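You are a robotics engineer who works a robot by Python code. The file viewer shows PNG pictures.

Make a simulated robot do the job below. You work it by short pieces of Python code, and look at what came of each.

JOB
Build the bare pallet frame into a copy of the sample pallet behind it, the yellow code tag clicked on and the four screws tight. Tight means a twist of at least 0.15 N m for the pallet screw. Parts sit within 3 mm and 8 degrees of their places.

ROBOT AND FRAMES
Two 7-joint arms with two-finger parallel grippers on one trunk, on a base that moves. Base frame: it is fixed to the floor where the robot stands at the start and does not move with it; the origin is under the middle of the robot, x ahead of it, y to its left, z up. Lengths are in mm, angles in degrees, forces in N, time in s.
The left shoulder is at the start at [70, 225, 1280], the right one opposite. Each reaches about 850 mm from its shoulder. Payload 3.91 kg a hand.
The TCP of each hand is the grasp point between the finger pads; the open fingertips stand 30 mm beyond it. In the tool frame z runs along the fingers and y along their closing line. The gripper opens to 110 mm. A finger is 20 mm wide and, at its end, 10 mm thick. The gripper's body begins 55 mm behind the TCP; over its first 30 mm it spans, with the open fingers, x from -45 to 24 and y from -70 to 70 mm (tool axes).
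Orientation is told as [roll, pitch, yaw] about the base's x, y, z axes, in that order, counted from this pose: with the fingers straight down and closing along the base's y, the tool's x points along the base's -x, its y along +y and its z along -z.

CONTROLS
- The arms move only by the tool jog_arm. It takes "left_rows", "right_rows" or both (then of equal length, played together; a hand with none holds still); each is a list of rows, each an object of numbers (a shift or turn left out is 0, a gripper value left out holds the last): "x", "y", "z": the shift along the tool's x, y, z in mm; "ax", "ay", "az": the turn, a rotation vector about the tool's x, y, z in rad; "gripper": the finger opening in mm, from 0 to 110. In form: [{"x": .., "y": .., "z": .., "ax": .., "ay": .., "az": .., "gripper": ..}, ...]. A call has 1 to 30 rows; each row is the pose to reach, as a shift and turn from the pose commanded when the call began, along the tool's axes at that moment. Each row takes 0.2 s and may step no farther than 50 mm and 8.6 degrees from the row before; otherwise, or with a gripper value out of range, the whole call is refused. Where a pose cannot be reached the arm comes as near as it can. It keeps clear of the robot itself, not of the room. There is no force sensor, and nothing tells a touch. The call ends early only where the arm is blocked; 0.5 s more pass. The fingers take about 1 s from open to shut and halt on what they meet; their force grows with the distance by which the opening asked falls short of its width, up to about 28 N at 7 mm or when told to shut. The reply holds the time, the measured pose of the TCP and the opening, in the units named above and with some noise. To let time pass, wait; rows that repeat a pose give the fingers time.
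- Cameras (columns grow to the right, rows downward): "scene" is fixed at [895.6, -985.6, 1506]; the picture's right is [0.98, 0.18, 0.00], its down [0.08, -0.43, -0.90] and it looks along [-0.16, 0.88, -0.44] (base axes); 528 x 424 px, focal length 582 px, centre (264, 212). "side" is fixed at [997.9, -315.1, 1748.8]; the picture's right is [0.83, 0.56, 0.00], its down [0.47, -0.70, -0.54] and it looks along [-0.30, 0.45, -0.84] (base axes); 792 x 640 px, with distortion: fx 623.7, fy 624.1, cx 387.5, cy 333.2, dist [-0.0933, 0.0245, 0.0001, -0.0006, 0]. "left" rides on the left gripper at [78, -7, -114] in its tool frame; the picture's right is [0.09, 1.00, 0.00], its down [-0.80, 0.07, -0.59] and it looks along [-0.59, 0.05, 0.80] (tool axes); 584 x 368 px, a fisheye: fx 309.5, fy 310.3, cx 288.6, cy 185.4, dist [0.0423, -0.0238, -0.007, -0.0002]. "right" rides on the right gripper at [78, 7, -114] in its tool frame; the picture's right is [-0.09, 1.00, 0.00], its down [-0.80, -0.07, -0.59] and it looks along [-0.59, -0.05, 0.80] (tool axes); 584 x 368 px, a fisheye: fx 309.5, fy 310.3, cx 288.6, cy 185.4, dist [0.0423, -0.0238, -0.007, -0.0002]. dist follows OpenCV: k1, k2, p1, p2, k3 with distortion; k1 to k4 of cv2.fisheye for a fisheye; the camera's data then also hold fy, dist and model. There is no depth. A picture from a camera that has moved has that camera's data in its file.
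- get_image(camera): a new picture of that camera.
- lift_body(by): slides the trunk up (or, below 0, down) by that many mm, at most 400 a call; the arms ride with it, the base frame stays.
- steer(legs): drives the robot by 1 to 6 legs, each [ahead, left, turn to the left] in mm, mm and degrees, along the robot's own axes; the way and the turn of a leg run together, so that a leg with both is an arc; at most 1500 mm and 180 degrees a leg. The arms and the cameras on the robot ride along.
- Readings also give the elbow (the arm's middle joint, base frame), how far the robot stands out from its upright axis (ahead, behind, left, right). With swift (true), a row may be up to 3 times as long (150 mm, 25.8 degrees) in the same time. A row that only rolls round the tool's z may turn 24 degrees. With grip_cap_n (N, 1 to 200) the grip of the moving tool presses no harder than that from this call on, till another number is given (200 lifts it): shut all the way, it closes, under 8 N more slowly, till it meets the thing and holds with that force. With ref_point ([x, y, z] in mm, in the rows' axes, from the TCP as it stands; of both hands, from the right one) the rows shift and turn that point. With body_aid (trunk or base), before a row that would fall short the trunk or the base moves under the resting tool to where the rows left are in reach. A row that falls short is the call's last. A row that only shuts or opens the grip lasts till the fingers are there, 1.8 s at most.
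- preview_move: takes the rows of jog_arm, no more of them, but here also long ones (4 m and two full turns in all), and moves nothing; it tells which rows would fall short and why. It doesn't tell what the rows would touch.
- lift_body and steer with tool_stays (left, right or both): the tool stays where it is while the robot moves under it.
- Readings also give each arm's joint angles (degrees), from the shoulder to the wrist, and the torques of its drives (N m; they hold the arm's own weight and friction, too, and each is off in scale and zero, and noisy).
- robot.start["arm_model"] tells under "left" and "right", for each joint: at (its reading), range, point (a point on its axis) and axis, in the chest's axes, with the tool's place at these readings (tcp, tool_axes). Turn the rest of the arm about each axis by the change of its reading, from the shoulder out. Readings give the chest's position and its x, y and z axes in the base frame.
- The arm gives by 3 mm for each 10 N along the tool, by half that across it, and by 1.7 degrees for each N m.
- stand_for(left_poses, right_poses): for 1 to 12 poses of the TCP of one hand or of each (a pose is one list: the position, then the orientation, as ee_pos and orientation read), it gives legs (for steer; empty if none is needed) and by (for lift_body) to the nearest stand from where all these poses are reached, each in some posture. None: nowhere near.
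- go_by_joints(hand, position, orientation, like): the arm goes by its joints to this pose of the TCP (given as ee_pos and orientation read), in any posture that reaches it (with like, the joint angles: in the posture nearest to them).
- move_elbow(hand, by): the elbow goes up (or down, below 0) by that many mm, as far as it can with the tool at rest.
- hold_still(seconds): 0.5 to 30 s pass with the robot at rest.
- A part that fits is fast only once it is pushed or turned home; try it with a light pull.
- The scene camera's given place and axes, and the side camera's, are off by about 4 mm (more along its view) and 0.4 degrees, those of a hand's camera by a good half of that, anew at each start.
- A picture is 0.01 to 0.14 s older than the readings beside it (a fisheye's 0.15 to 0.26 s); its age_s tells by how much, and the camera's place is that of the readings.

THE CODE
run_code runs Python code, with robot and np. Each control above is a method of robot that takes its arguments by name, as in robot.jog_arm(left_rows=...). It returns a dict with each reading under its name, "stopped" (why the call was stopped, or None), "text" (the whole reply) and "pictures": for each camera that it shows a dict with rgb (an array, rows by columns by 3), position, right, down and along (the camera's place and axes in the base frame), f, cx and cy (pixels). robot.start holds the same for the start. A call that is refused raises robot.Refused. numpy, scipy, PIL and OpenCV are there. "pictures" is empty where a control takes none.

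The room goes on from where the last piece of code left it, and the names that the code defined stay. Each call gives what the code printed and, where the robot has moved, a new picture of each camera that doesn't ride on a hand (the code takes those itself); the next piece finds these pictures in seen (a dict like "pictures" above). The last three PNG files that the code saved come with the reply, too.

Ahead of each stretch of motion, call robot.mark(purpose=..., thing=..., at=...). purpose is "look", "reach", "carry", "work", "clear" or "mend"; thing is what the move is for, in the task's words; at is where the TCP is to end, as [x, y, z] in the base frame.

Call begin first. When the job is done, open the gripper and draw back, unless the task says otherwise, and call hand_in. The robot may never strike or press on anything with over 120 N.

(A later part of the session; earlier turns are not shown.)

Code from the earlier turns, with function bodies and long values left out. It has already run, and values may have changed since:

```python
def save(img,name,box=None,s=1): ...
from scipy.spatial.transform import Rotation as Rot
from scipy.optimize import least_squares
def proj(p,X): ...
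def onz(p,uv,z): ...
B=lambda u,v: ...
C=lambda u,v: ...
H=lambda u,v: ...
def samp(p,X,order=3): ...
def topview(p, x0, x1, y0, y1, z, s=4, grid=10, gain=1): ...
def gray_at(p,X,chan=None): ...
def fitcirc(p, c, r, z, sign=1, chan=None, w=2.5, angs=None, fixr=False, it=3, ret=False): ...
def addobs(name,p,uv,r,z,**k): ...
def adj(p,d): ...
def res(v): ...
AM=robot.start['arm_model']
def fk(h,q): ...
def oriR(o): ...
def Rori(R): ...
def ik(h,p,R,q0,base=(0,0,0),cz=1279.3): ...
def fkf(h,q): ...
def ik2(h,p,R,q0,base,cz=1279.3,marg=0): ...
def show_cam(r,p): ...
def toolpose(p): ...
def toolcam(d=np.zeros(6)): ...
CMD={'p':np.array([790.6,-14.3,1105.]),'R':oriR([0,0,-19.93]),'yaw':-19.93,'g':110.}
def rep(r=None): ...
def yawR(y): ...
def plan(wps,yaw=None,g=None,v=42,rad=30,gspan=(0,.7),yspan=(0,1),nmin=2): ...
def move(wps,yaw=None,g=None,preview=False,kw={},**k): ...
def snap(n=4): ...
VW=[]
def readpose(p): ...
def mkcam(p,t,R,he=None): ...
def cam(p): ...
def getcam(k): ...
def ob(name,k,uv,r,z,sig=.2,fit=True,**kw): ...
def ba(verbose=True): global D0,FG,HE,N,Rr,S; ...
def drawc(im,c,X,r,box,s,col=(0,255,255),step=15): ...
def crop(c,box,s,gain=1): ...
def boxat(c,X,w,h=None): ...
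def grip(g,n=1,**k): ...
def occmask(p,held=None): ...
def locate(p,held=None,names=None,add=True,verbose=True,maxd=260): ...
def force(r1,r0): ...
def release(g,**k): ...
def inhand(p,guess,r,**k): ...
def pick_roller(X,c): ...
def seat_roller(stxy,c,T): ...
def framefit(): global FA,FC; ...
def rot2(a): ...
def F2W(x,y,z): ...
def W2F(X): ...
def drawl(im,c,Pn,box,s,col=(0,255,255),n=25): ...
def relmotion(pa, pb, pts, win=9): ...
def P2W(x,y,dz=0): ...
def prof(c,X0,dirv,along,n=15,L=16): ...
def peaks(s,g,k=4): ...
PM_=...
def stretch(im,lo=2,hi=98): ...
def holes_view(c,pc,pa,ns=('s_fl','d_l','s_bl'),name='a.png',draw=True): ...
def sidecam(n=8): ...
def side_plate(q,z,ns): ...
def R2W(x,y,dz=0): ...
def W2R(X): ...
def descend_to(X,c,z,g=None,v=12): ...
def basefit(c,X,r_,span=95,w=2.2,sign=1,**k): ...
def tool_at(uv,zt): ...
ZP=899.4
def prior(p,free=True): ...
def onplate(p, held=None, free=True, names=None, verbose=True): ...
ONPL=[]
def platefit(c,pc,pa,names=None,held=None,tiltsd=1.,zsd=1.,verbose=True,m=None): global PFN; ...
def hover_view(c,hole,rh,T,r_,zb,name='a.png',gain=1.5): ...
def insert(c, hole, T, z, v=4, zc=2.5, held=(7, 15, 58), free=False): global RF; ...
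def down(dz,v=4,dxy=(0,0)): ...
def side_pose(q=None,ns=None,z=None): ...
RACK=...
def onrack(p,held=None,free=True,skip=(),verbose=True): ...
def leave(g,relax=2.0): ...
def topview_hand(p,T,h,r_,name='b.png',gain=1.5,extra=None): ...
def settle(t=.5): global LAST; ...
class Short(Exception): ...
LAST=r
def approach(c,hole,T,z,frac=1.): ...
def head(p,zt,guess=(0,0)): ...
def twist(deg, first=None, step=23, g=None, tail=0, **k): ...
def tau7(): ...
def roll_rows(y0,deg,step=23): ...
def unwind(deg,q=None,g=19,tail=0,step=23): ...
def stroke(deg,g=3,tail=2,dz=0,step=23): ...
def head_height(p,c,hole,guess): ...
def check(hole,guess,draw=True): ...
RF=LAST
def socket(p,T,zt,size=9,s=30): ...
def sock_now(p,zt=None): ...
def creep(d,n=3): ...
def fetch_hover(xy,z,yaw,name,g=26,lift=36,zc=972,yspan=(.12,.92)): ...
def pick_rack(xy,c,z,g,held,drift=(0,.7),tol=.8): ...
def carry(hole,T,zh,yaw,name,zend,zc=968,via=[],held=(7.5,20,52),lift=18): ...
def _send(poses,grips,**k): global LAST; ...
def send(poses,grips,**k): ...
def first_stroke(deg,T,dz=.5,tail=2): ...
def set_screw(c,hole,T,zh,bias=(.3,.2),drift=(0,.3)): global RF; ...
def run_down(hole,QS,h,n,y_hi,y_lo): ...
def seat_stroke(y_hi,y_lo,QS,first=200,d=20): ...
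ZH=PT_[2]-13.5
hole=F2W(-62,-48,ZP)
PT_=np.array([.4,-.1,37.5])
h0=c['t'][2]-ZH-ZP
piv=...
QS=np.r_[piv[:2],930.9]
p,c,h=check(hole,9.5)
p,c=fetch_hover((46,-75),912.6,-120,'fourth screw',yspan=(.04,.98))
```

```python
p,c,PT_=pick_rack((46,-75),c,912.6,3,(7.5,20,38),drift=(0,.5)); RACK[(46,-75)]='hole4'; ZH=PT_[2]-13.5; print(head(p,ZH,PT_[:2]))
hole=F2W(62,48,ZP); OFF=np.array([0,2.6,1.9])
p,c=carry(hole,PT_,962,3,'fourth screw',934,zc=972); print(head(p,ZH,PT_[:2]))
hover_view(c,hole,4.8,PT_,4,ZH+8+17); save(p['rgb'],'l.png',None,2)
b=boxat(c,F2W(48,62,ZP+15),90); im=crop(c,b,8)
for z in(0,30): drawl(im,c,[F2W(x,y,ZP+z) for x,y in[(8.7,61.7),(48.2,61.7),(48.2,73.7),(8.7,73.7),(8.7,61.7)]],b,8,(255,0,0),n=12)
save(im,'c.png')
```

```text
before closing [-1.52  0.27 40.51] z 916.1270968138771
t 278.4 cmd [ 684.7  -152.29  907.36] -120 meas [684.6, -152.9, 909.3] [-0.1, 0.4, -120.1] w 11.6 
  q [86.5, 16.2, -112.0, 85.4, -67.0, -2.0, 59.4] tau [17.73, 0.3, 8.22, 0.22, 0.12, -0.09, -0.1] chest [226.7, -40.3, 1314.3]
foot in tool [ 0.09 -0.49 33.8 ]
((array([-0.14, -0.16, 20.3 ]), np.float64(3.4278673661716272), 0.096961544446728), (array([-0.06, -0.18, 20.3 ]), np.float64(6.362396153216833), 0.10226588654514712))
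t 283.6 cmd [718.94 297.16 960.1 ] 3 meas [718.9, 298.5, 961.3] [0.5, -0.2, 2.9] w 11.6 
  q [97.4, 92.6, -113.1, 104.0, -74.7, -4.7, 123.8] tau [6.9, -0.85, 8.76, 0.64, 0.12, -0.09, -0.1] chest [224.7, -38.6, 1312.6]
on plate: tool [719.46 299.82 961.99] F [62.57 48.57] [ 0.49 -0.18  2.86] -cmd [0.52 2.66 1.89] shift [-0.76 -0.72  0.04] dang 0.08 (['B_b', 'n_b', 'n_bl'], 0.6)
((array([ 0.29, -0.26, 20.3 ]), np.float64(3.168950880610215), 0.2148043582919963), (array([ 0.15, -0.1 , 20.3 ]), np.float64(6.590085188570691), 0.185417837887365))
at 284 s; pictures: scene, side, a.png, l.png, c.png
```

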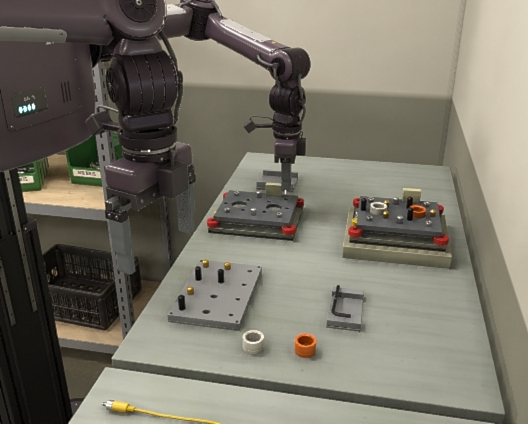

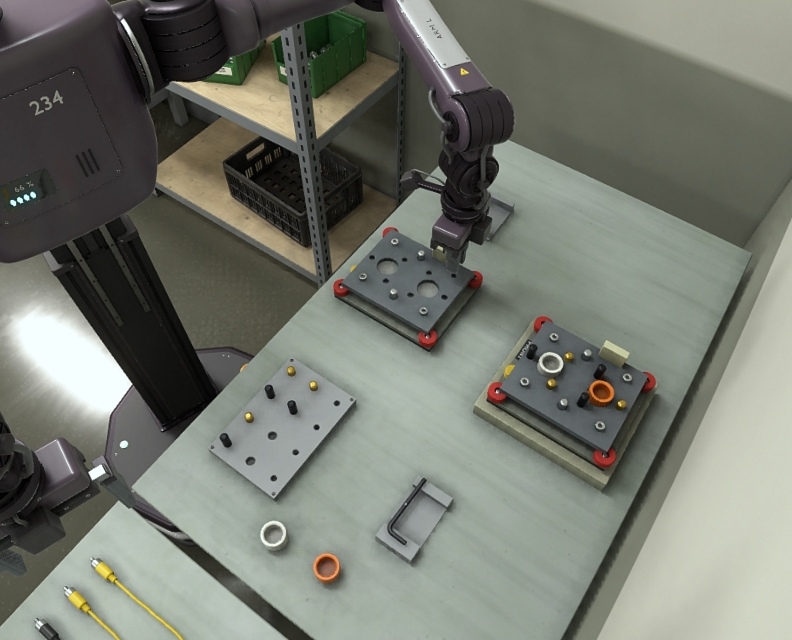

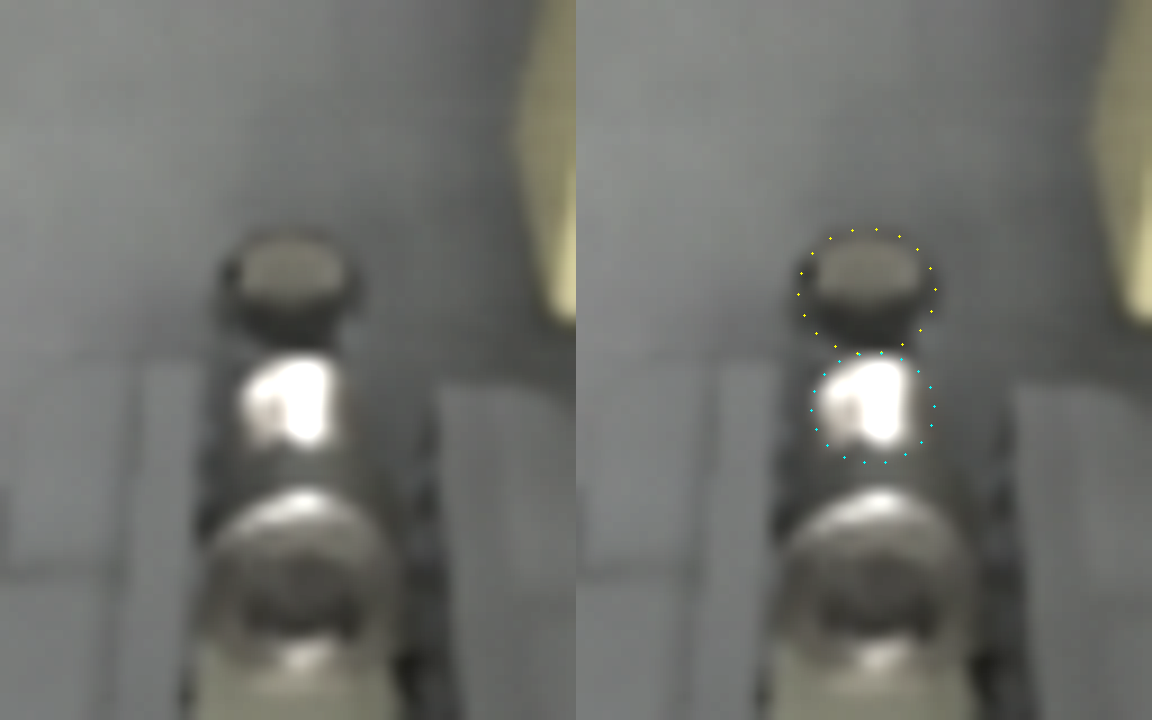

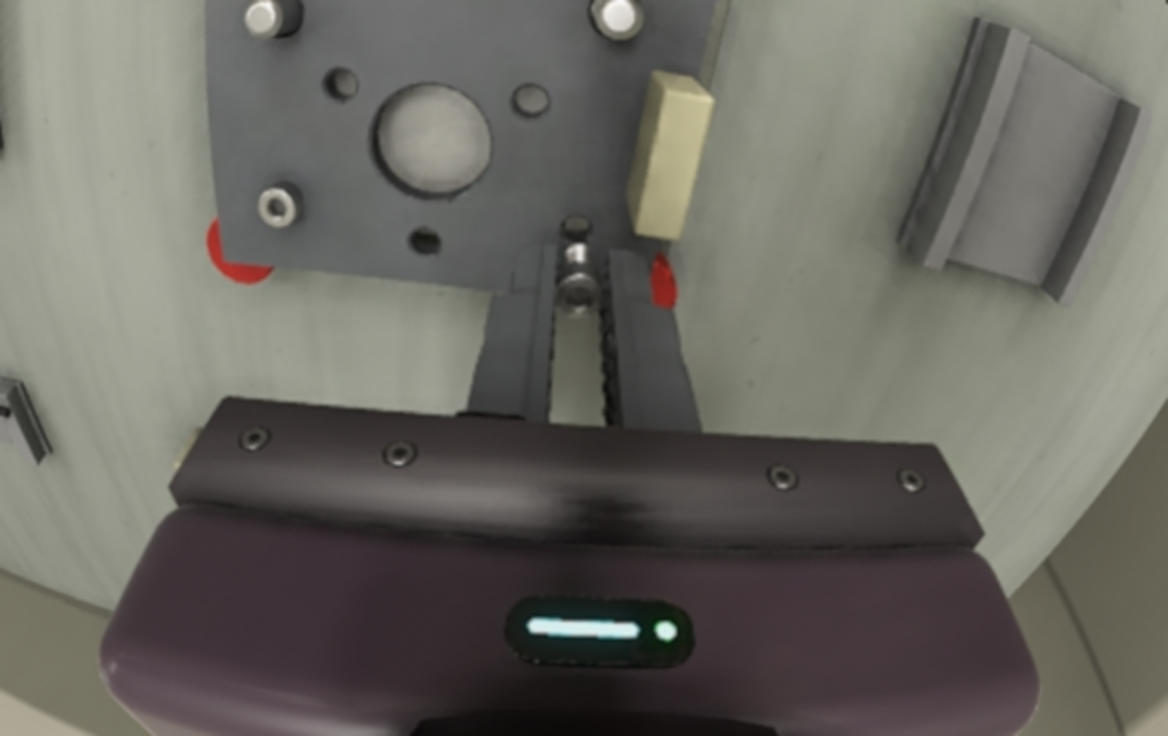

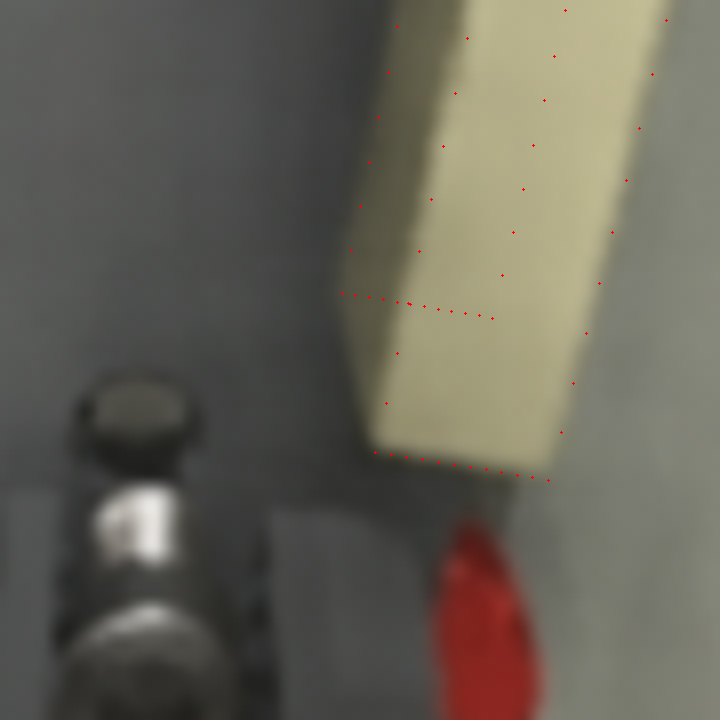

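```python
def set_screw(c,hole,T,zh,bias=(.3,.2),drift=(0,.3)):
    global RF
    RF=LAST; d=hole[:2]+bias+drift-(c['t']+c['R']@np.r_[T[:2],zh+25])[:2]; print('corr',d); zo=c['t'][2]-CMD['p'][2]; zc=ZP+13.5+zh-zo
    xy=CMD['p'][:2]+d; z0=CMD['p'][2]; zs=list(np.linspace(z0-3,zc+3,int(np.ceil((z0-zc-6)/4.5))+1))+[zc,zc-1.6,zc-1.6,zc-1.6]
    send([(np.r_[xy,z],CMD['R']) for z in zs],[CMD['g']]*len(zs)); rep(); print(force(LAST,RF))
    p=snap(); c=onplate(p,(7.5,20,40),free=False); print('head top by TCP',c['t'][2]-zh-ZP); head_height(p,c,hole,13.6); return p,c
PT_=np.array([.1,-.15,33.8])
robot.mark(purpose='work',thing='fourth screw',at=[719,299,932])
p,c=set_screw(c,hole,PT_,ZH,drift=(0,.5)); h0=c['t'][2]-ZH-ZP
if h0<14.6:
    piv=first_stroke(100,PT_,dz=.2); rep(); p,c,h=check(hole,13); print('head top by TCP',c['t'][2]-ZH-ZP)
save(p['rgb'],'l.png',None,2)
```

```text
corr [-0.31 -0.1 ]
t 285.9 cmd [718.62 297.06 929.71] 3 meas [717.6, 298.5, 932.1] [0.2, -0.4, 2.9] w 11.6 
  q [93.7, 90.7, -115.4, 101.8, -68.4, -4.8, 123.3] tau [5.76, -1.11, 6.62, 1.13, 0.18, 0.83, -0.1] chest [227.0, -38.8, 1310.6]
(array([-0.5 , -1.44, -5.96]), array([-0.5,  0.3, -0. ]))
on plate: tool [719.39 299.14 932.59] F [62.52 47.89] [ 0.19 -0.39  2.85] -cmd [0.77 2.08 2.88] shift [-0.57 -0.45 -0.47] dang 0.12 (['B_b', 'n_b', 'n_br', 'n_bl'], 1.9)
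head top by TCP 12.883306986310117
head top above plate: rim 13.97 (r 6.53 e 0.10) socket 13.81 (r 3.29 e 0.21) in tool [ 0.41 -0.17] tau7 -0.1
t 287.6 cmd [718.67 296.79 929.51] -97 meas [717.6, 298.4, 931.7] [0.1, 0.2, -96.7] w 11.6 
  q [87.3, 90.5, -109.1, 101.8, -68.5, -4.8, 23.6] tau [5.75, -0.11, 7.2, 1.28, -0.01, 0.51, -0.15] chest [227.5, -38.4, 1311.5]
on plate: tool [719.61 299.84 932.39] F [62.72 48.59] [  0.1    0.23 -96.7 ] -cmd [0.94 3.05 2.88] shift [-1.82 -1.62  0.16] dang 0.02 (['n_fl'], 0.2)
head top above plate: rim 13.14 (r 5.46 e 0.10) socket 12.17 (r 3.31 e 0.10) in tool [-0.84 -0.98] tau7 -0.15
head top by TCP 12.68995079155195
at 288 s; pictures: scene, side, a.png, l.png
```

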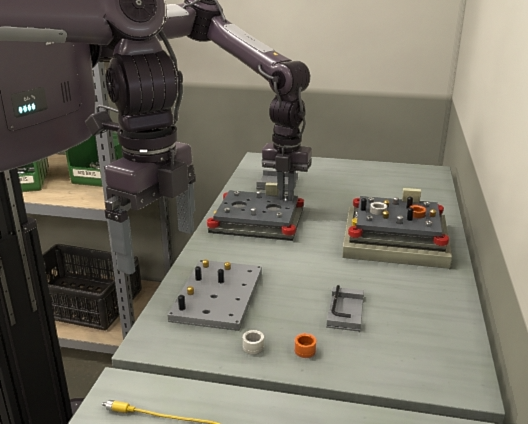

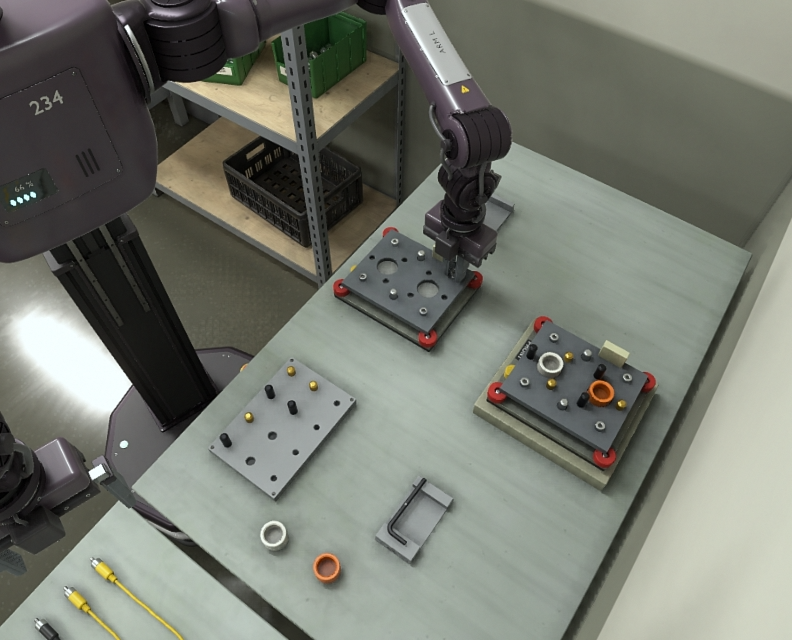

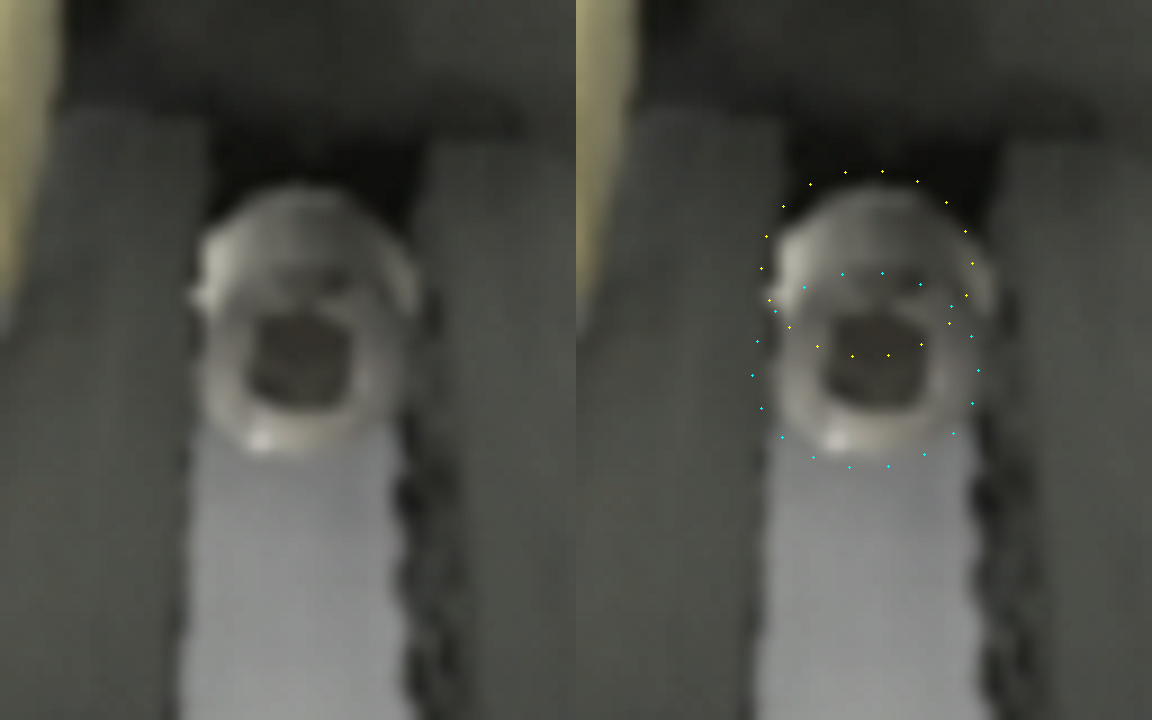

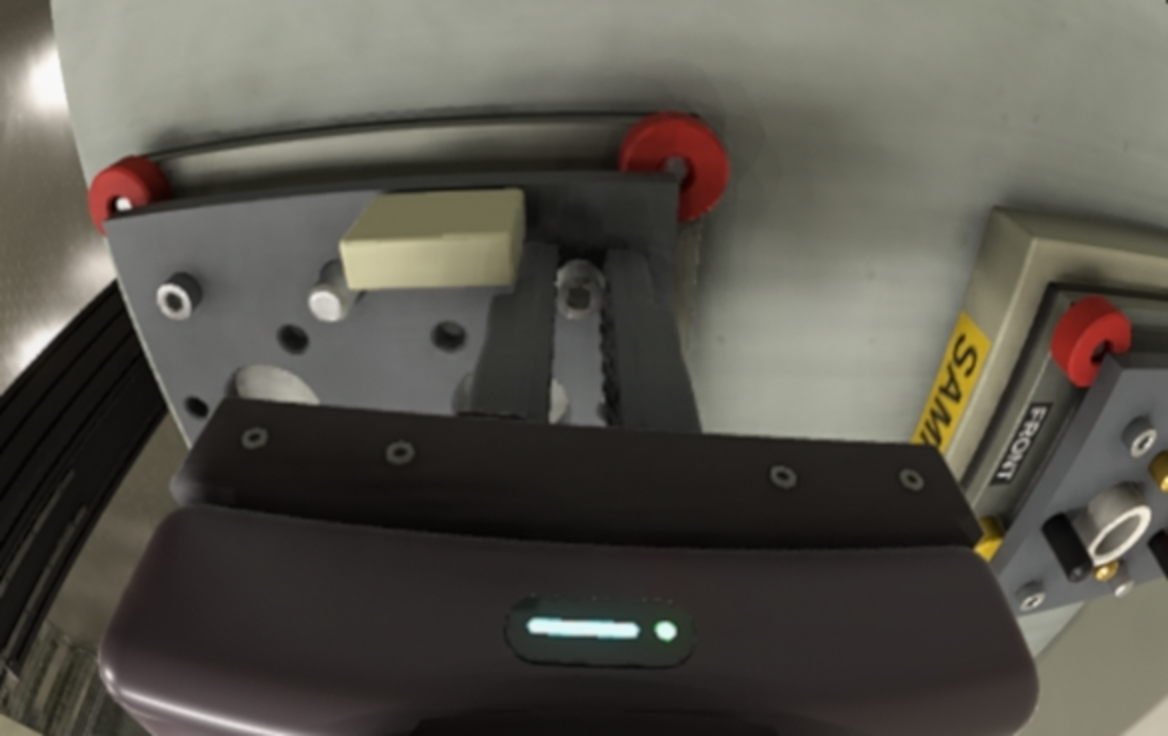

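```python
import inspect
QS=np.r_[piv[:2],930.9]
robot.mark(purpose='work',thing='fourth pallet screw: run down by hand',at=[float(hole[0]),float(hole[1]),932.5])
hs=[]
h=12.8
for i in range(4):
    unwind(5-CMD['yaw'],QS,g=16.5); stroke(102,dz=.6,tail=1)
    if i in(1,3):
        rep(); p,c,h=check(hole,h-.7); hs.append(h)
print(hs)
```

```text
t 296.9 cmd [718.53 296.91 930.3 ] -97 meas [717.8, 298.1, 931.8] [0.0, 0.7, -96.9] w 12.2 
  q [65.7, 90.3, -87.7, 101.8, -68.5, -5.0, 23.7] tau [7.34, 3.53, 8.53, 1.58, 0.65, 0.97, -0.18] chest [227.9, -38.3, 1311.5]
on plate: tool [720.44 297.81 931.71] F [63.6  46.58] [  0.01   0.75 -95.48] -cmd [1.91 0.9  1.41] shift [-2.85  1.56  0.08] dang -1.43 (['n_f', 'n_fl'], 3.4)
head top above plate: rim 12.83 (r 9.48 e 0.22) socket 11.14 (r 3.60 e 0.19) in tool [1.08 2.15] tau7 -0.18
t 306.2 cmd [718.53 296.91 930.3 ] -97 meas [718.5, 298.3, 932.0] [-0.1, 0.5, -97.0] w 11.9 
  q [50.0, 90.4, -72.0, 101.7, -68.4, -4.7, 23.6] tau [6.77, 5.0, 8.2, 1.95, 0.7, 0.78, -0.16] chest [227.4, -38.0, 1311.5]
on plate: tool [719.15 299.16 932.27] F [62.28 47.9 ] [ -0.07   0.5  -96.97] -cmd [0.62 2.25 1.97] shift [0. 0. 0.] dang 0.00 none
head top above plate: rim 13.84 (r 6.22 e 0.10) socket 13.52 (r 3.37 e 0.10) in tool [-1.09 -0.29] tau7 -0.16
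[np.float64(12.830955525179775), np.float64(13.842039113804162)]
at 306 s; pictures: scene, side, a.png
```

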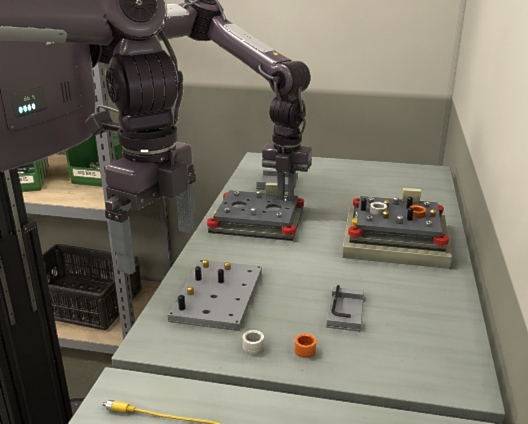

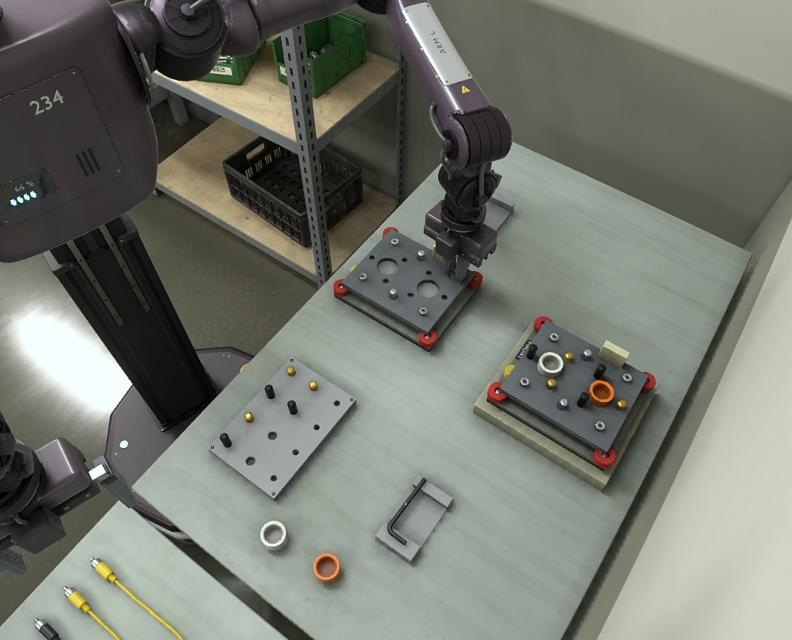

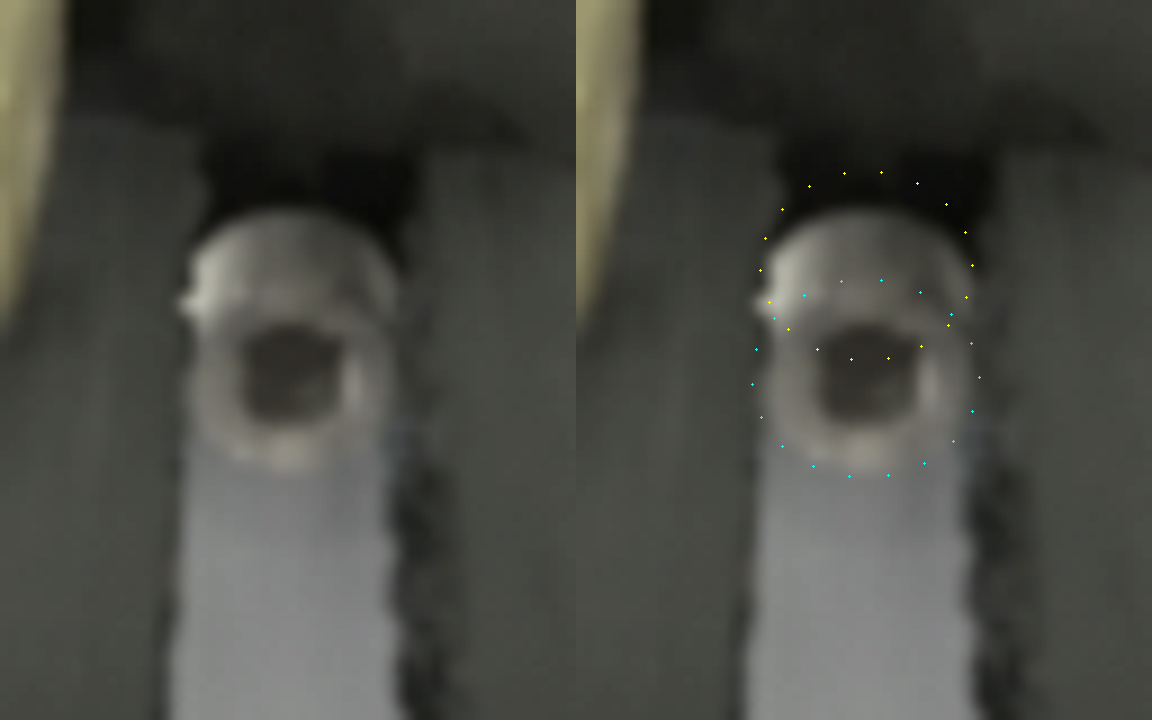

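```python
ims=[]
for p_ in VW[-4:]:
    print(p_['cmd']['p'],p_['cmd']['yaw'],p_['r']['left_ee_pos'],p_['r']['left_width'])
    ims.append(crop(p_,np.array([250,90,330,190]),4,1.5))
save(np.hstack(ims),'a.png')
save(crop(VW[-1],np.array([0,0,584,368]),2,1.3),'b.png')
q=sidecam(); b=boxat(q,hole,90); save(crop(q,b,9,1.3),'c.png')
```

```text
[718.62 297.06 929.71] 3 [717.6, 298.5, 932.1] 11.6
[718.67 296.79 929.51] -97 [717.6, 298.4, 931.7] 11.6
[718.53 296.91 930.3 ] -97 [717.8, 298.1, 931.8] 12.2
[718.53 296.91 930.3 ] -97 [718.5, 298.3, 932.0] 11.9
at 306 s; pictures: a.png, b.png, c.png
```

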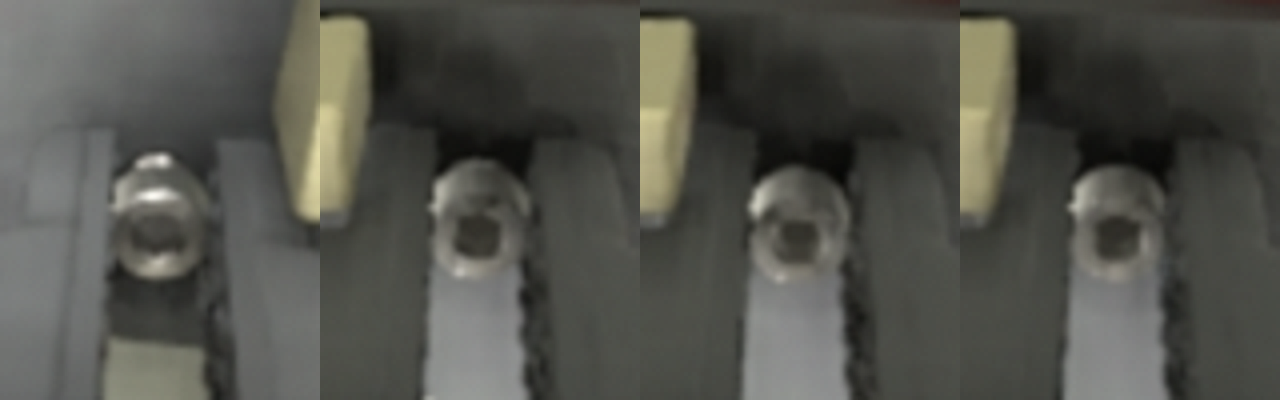

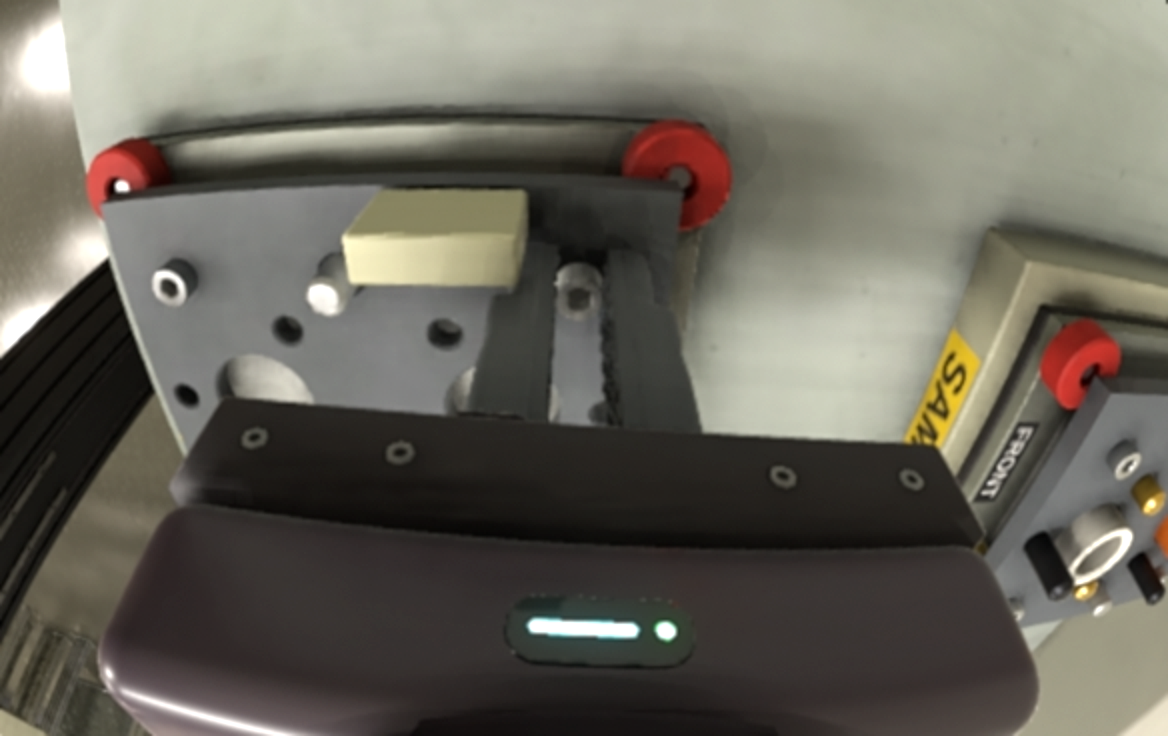

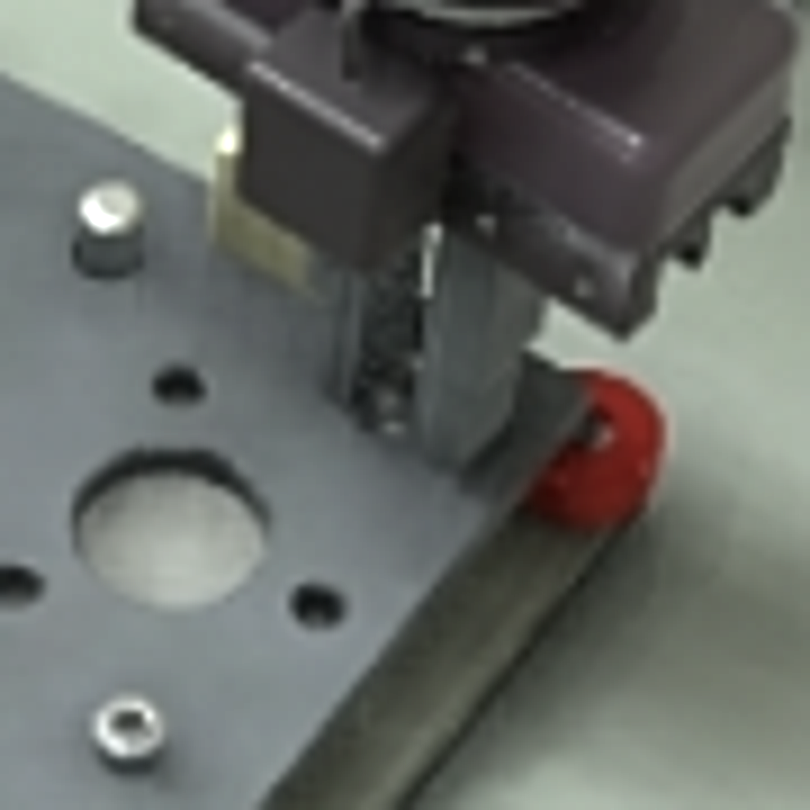

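```python
def reg(p,names,verbose=True,zsd=.4):
    c=prior(p,False); t0,Rp=p['pose']; v=np.zeros(3)
    for it in range(2):
        c=mkcam(p,t0+v,Rp); got=[]
        for n in names:
            x,y,r_=PM_[n]; X=F2W(x,y,ZP); Xf,rf,e=fitcirc(c,X,r_,ZP,w=2.2 if it==0 else 1.4,it=4)
            if e<.4 and abs(rf-r_)<.9: got.append((n,X,proj(c,Xf)[0],rf,e))
        s=least_squares(lambda v:np.r_[np.concatenate([(proj(mkcam(p,t0+v,Rp),g[1])[0]-g[2])/.3 for g in got]),v/[1.2,1.2,zsd]],v,loss='soft_l1'); v=s.x
    p['pose']=(t0+v,Rp); c=cam(p)
    if verbose: print('tool',c['t'],'corr',v,[(g[0],(onz(c,g[2],ZP)[0]-g[1])[:2].round(1).tolist(),round(g[3],1)) for g in got])
    return c
for p_ in VW[-3:]:
    c=reg(p_,['n_fl','n_bl','n_f'])
    for h_ in (12,13.5):
        X,r_,e=fitcirc(c,hole+[0,0,h_],3.3,ZP+h_,w=1.3); print('  h',h_,X-hole,r_,e)
# how the earlier screws went
for i,p_ in enumerate(VW[-40:]):
    print(i-40,p_['cmd']['p'],p_['cmd']['yaw'],p_['r']['time_s'],p_['r']['left_width'])
```

```text
tool [719.62 299.76 932.33] corr [ 1.85  1.51 -0.22] [('n_fl', [0.0, -0.1], np.float64(5.5)), ('n_bl', [0.0, 0.1], np.float64(5.3)), ('n_f', [-0.1, -0.0], np.float64(4.9))]
  h 12 [ 0.59 -0.16 12.  ] 3.330153601166968 0.09326837209426264
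  h 13.5 [ 0.62  0.69 13.5 ] 3.2922612372424602 0.10071191184484407
tool [720.45 295.69 931.41] corr [ 1.75 -2.06 -0.38] [('n_fl', [-0.1, 0.0], np.float64(5.4)), ('n_bl', [-0.1, -2.2], np.float64(5.2)), ('n_f', [-1.5, 2.4], np.float64(5.2))]
  h 12 [ 0.39 -1.15 12.  ] 3.4749798199291826 0.1858947402029274
  h 13.5 [ 0.4  -0.37 13.5 ] 3.4401250876769023 0.20343462417643376
tool [720.74 298.23 932.27] corr [ 1.59 -0.93 -0.  ] [('n_fl', [0.1, 2.5], np.float64(5.2)), ('n_bl', [0.0, -0.0], np.float64(5.2)), ('n_f', [0.3, -1.0], np.float64(4.7))]
  h 12 [-0.28 -0.42 12.  ] 3.367777830590486 0.6009071329077869
  h 13.5 [-0.34  0.33 13.5 ] 3.421056602242783 0.41589556157248864
-40 [717.26 201.76 930.93] -298 121.1 11.9
-39 [717.26 201.76 932.73] -298 121.8 11.9
-38 [717.26 201.46 930.5 ] -298 130.4 12.3
-37 [717.26 201.46 930.5 ] -298 139.0 11.6
-36 [717.26 201.46 930.4 ] -298 148.0 12.4
-35 [717.26 201.46 931.  ] 24 152.5 19.2
-34 [717.26 201.46 931.  ] 24 152.5 19.2
-33 [717.26 201.46 931.  ] 24 153.3 11.9
-32 [717.26 201.46 931.  ] -21 154.3 11.8
-31 [717.26 201.46 931.  ] -66 155.3 12.4
-30 [717.26 201.46 931.  ] -111 156.4 12.5
-29 [717.26 201.46 931.  ] -156 157.5 12.1
-28 [687.65 -52.22 927.  ] -80 168.6 26.0
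-27 [687.05 -51.65 910.64] -80 169.5 26.0
-26 [687.51 -52.35 910.25] -80 170.4 12.0
-25 [594.53 299.15 953.2 ] 38 175.4 12.0
-24 [593.9  299.35 933.07] 38 177.0 12.0
-23 [594.32 298.99 932.57] -284 180.7 11.9
-22 [594.64 299.78 930.3 ] -286 189.2 11.7
-21 [594.64 299.78 930.3 ] -286 198.2 12.2
-20 [594.64 299.78 930.3 ] -286 206.9 11.6
-19 [594.64 299.78 930.3 ] -246 217.2 12.4
-18 [ 686.17 -101.2   926.6 ] -112 223.0 24.9
-17 [ 686.38 -102.29  910.33] -112 223.8 24.9
-16 [ 686.38 -102.29  910.33] -112 224.6 11.5
-15 [592.97 203.68 953.2 ] 10 229.4 11.5
-14 [593.45 203.64 933.36] 10 231.1 11.4
-13 [593.23 203.85 932.86] -306 234.9 11.4
-12 [593.07 203.47 930.3 ] -307 243.6 12.4
-11 [593.07 203.47 930.3 ] -307 252.1 11.8
-10 [593.07 203.47 930.3 ] -307 260.6 12.2
-9 [593.07 203.47 930.3 ] -247 270.5 12.1
-8 [ 685.   -151.19  926.4 ] -120 276.8 26.3
-7 [ 684.86 -151.16  910.36] -120 277.5 26.3
-6 [ 684.7  -152.29  907.36] -120 278.4 11.6
-5 [718.94 297.16 960.1 ] 3 283.6 11.6
-4 [718.62 297.06 929.71] 3 285.9 11.6
-3 [718.67 296.79 929.51] -97 287.6 11.6
-2 [718.53 296.91 930.3 ] -97 296.9 12.2
-1 [718.53 296.91 930.3 ] -97 306.2 11.9
at 306 s; pictures: none, as the robot has not moved
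```

```python
settle(.5); p=snap(6)
def reg(p,names,verbose=True,zsd=.4,ysd=.15):
    c=prior(p,False); t0,Rp=p['pose']; v=np.zeros(4); v[:2]=p['cmd']['p'][:2]+OFF[:2]+[.6,.3]-t0[:2]
    Rv=lambda v:Rot.from_euler('z',v[3],degrees=True).as_matrix()@Rp
    for it in range(3):
        c=mkcam(p,t0+v[:3],Rv(v)); got=[]
        for n in names:
            x,y,r_=PM_[n]; X=F2W(x,y,ZP); Xf,rf,e=fitcirc(c,X,r_,ZP,w=2.8 if it==0 else 1.4,it=5)
            if e<.4 and abs(rf-r_)<.9: got.append((n,X,proj(c,Xf)[0],rf,e))
        s=least_squares(lambda v:np.r_[np.concatenate([(proj(mkcam(p,t0+v[:3],Rv(v)),g[1])[0]-g[2])/.3 for g in got]),v/[2,2,zsd,ysd]],v,loss='soft_l1'); v=s.x
    p['pose']=(t0+v[:3],Rv(v)); c=cam(p)
    if verbose: print('tool',c['t'],'corr',v,[(g[0],(onz(c,g[2],ZP)[0]-g[1])[:2].round(1).tolist(),round(float(g[3]),1)) for g in got])
    return c
ims=[]
for p_,ys in ((VW[-4],.15),(VW[-3],1.5),(VW[-2],1.5),(VW[-1],.15)):
    c=reg(p_,['n_fl','n_bl','n_f'],ysd=ys)
    for h_ in (12,13.5):
        X,r_,e=fitcirc(c,hole+[0,0,h_],3.3,ZP+h_,w=1.3); print('  h',h_,X-hole,r_,e)
    ims.append(topview(c,hole[0]-12,hole[0]+12,hole[1]-12,hole[1]+12,ZP+12,s=14,grid=5,gain=1.6))
save(np.hstack(ims),'a.png')
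```

```text
tool [719.65 299.78 932.37] corr [ 1.88  1.53 -0.19 -0.01] [('n_fl', [0.0, -0.1], 5.5), ('n_bl', [0.0, 0.1], 5.3), ('n_f', [-0.2, -0.0], 4.9)]
  h 12 [ 0.61 -0.17 12.  ] 3.329057388919636 0.10069794689934386
  h 13.5 [ 0.64  0.69 13.5 ] 3.2948623034762203 0.10043572855706695
tool [719.76 299.78 931.38] corr [ 1.06  2.03 -0.41  2.64] [('n_fl', [-0.0, -0.0], 5.4), ('n_bl', [0.1, 0.0], 5.2), ('n_f', [-0.2, -0.1], 5.2)]
  h 12 [ 0.64 -0.29 12.  ] 3.2532457512669546 0.1920258630524989
  h 13.5 [ 0.63  0.56 13.5 ] 3.2212793008163243 0.19014237964273972
tool [719.78 300.03 931.95] corr [ 0.63  0.87 -0.32  2.78] [('n_fl', [0.1, 0.1], 5.2), ('n_bl', [0.0, -0.0], 5.2), ('n_f', [-0.4, -0.2], 5.2)]
  h 12 [ 0.7   0.18 12.  ] 3.3402685839250768 0.12847025852442218
  h 13.5 [ 0.71  1.02 13.5 ] 3.3101334850166237 0.114389869561764
tool [719.57 300.73 932.03] corr [ 0.43  1.57 -0.26  0.02] [('n_fl', [-0.2, 0.0], 5.2), ('n_bl', [0.1, -0.0], 5.4)]
  h 12 [ 0.49  0.81 12.  ] 3.3258776966740133 0.20936294590228588
  h 13.5 [ 0.53  1.65 13.5 ] 3.294044446948827 0.20517329085400293
at 307 s; pictures: scene, side, a.png
```

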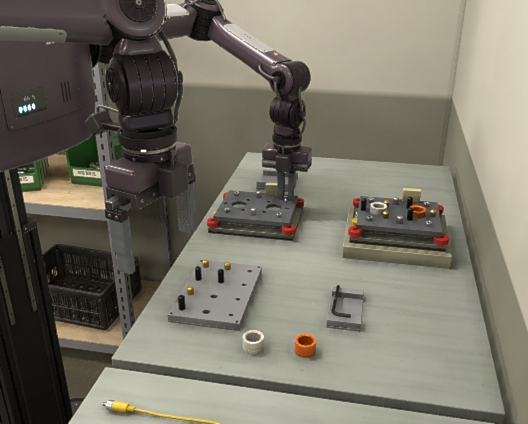

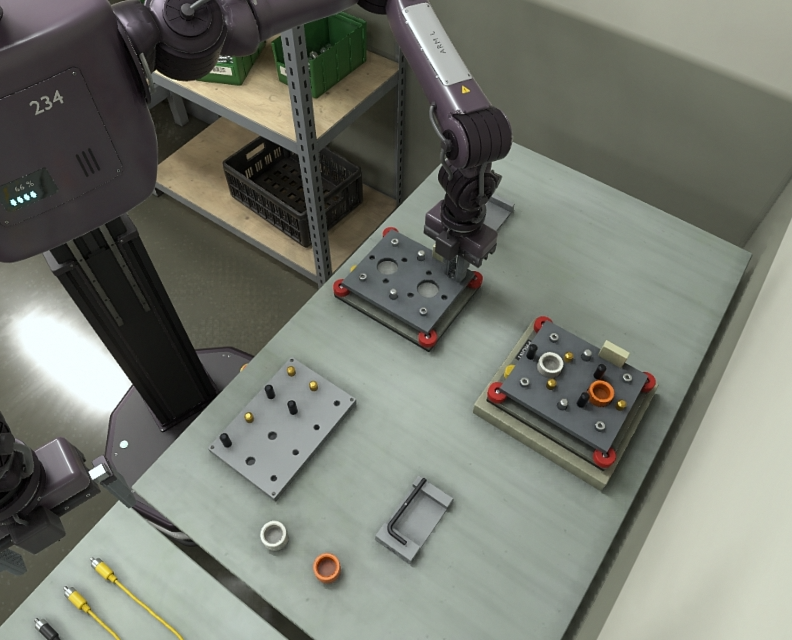

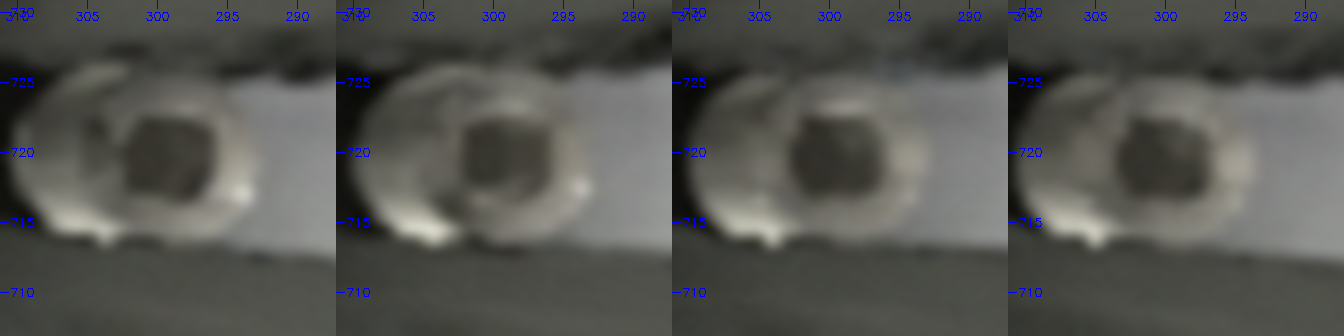

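```python
def hh(p):
    c=reg(p,['n_fl','n_bl','n_f'],verbose=False,ysd=.3); X,r_,e=fitcirc(c,hole+[0.5,0.3,hh.h],3.3,ZP+hh.h,w=1.5); hh.h+= (0.3-(X-hole)[1])/.56
    print('head %.2f'%hh.h,'r %.2f e %.2f'%(r_,e),c['t'],'w',LAST['left_width'],'tau7',tau7())
hh.h=11.1
robot.mark(purpose='work',thing='fourth pallet screw: run down by hand',at=[float(hole[0]),float(hole[1]),932.5])
for i in range(7):
    unwind(5-CMD['yaw'],QS,g=16.5); stroke(102,dz=.6,tail=2 if i in(3,6) else 0); print(LAST['left_width'],tau7())
    if i in(3,6):
        hh.h-=1; p=snap(5); hh(p)
rep()
```

```text
12.6 -0.15
11.9 -0.16
11.9 -0.11
12.0 -0.19
head 9.55 r 3.24 e 0.20 [719.37 300.12 931.27] w 12.0 tau7 -0.19
12.0 -0.14
11.9 -0.22
11.8 -0.13
head 8.21 r 3.35 e 0.20 [719.46 300.1  932.37] w 11.8 tau7 -0.13
t 338.1 cmd [718.53 296.91 930.3 ] -97 meas [717.7, 298.1, 933.0] [0.0, 0.4, -97.2] w 11.8 
  q [22.2, 90.6, -44.4, 101.9, -68.0, -4.3, 23.5] tau [7.21, 8.31, 8.33, 1.48, -0.02, 0.61, -0.13] chest [227.6, -38.6, 1311.8]
at 338 s; pictures: scene, side
```

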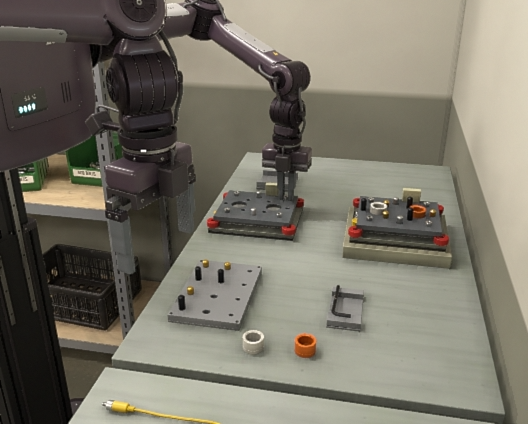

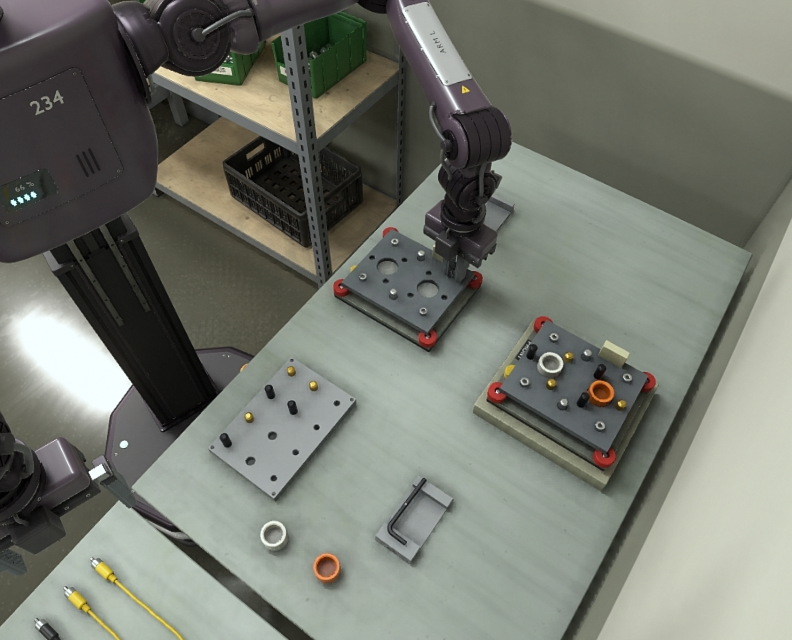

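```python
robot.mark(purpose='work',thing='fourth pallet screw: seat by hand',at=[float(hole[0]),float(hole[1]),932.5])
unwind(5-CMD['yaw'],QS,g=16.5); stroke(102,dz=.6,tail=0); print(LAST['left_width'],tau7())
def short_seat():
    unwind(5-CMD['yaw'],QS,g=16.5); stroke(42,dz=.6,tail=0); w=[LAST['left_width']]; t=[tau7()]
    for k in range(3):
        y=CMD['yaw']; send([(CMD['p'],yawR(y-a)) for a in (10,20)],[3]*2); CMD['yaw']=y-20; w.append(LAST['left_width']); t.append(tau7())
    s=max(w)-min(w)>=.45 or sum(v<-.2 for v in t)>=2
    print('slips' if s else 'no slip',w,t); return s
for i in range(3):
    if short_seat(): break
p=snap(5); hh(p)
```

```text
12.0 -0.2
no slip [11.6, 11.6, 11.6, 11.6] [-0.18, -0.14, -0.12, -0.11]
slips [12.5, 11.8, 11.9, 12.3] [-0.22, -0.18, -0.23, -0.16]
head 8.78 r 3.24 e 0.19 [719.73 298.55 931.82] w 12.3 tau7 -0.16
at 355 s; pictures: scene, side
```

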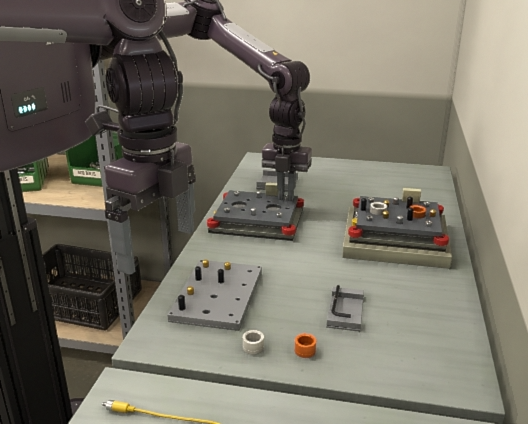

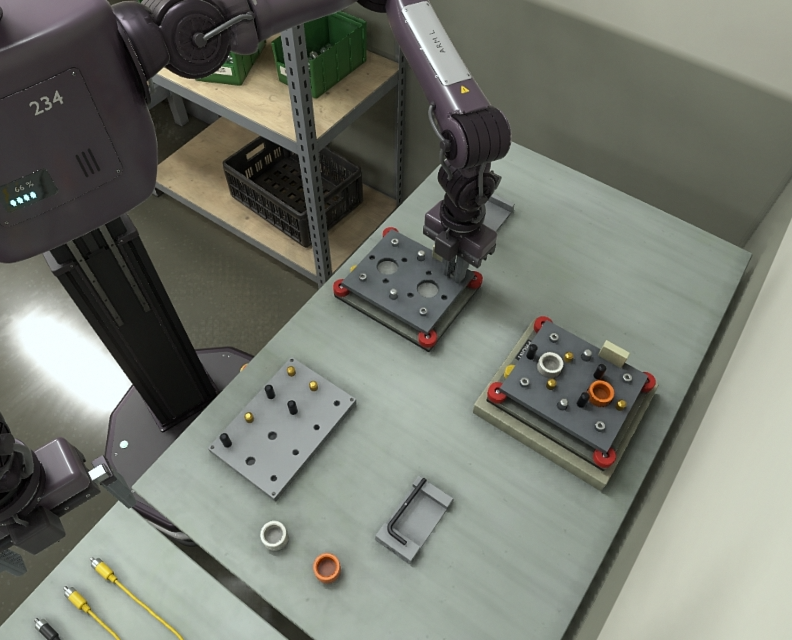

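```python
ONPL.append((hole.copy(),7.5,9))
print(np.array(AM['left']['range']).T)
BASE=(220.1,-39,-20)
Q0=np.array(LAST['left_joint angles']); print(Q0,LAST['left_elbow'] if 'left_elbow' in LAST else [k for k in LAST])
def Rz(a): return Rot.from_euler('z',a,degrees=True).as_matrix()
def tiltR(alpha,phi,side):
    # fingers point to azimuth alpha, phi from the vertical; tool x to the left (side=+1) or right (-1) of that direction
    z=np.array([np.sin(np.radians(phi)),0,-np.cos(np.radians(phi))]); x=np.array([0,side,0.]); return Rz(alpha)@np.stack([x,np.cross(z,x),z],1)
print(ik2('left',LAST['left_ee_pos'],oriR(LAST['left_orientation']),Q0,BASE,1311.6))
KG=np.array([865.0,-80,879])
for cz in (1311.6,1260,1200):
  for th in (30,45):
    for side in(-1,1):
        R=tiltR(-2.3,th,side); p_=KG-R@[0,0,24]
        for q7 in(-150,200):
            q,e=ik2('left',p_,R,np.r_[Q0[:6],q7 if side<0 else 20],BASE,cz); print(cz,th,side,q.round(0),round(e,1))
            if side>0: break
```

```text
[[ -66.  -23. -147.    2.  -84. -115. -172.]
 [ 170.  147.  147.  144.   84.  115.  172.]]
[ 16.8  90.9 -39.4 102.  -67.3  -3.9  23.6] [481.3, 424.0, 1307.1]
(array([ 16.9 ,  89.59, -39.22, 100.32, -68.29,  -4.12,  22.61]), np.float64(0.26991173349297065))
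1311.6 30 -1 [  44.   30.  -54.   79.  -53.  -59. -154.] 0.0
1311.6 30 -1 [ 26.  22. -32.  83. -32. -71. 169.] 0.2
1311.6 30 1 [ 43.  30. -54.  79. -53. -59.  25.] 0.2
1311.6 45 -1 [  45.   37.  -73.   88.  -19.  -63. -166.] 0.0
1311.6 45 -1 [ 27.  31. -54.  89.   5. -65. 158.] 0.1
1311.6 45 1 [ 44.  37. -72.  88. -18. -63.  12.] 0.0
1260 30 -1 [  48.   30.  -51.   82.  -69.  -60. -143.] 0.1
1260 30 -1 [ 27.  18. -23.  87. -43. -79. 172.] 0.1
1260 30 1 [ 47.  30. -50.  82. -69. -61.  36.] 0.1
1260 45 -1 [  46.   39.  -66.   94.  -35.  -67. -158.] 0.1
1260 45 -1 [ 30.  34. -50.  96.  -9. -71. 168.] 0.0
1260 45 1 [ 45.  39. -65.  94. -34. -67.  21.] 0.1
1200 30 -1 [  64.   33.  -64.   85.  -82.  -49. -124.] 0.0
1200 30 -1 [ 28.   9. -11.  91. -55. -90. 171.] 0.1
1200 30 1 [ 64.  33. -64.  85. -82. -49.  56.] 0.0
1200 45 -1 [  48.   37.  -55.   97.  -59.  -70. -144.] 0.0
1200 45 -1 [ 29.  31. -39. 101. -25. -78. 172.] 0.0
1200 45 1 [ 48.  37. -55.  97. -59. -70.  36.] 0.0
at 355 s; pictures: none, as the robot has not moved
```

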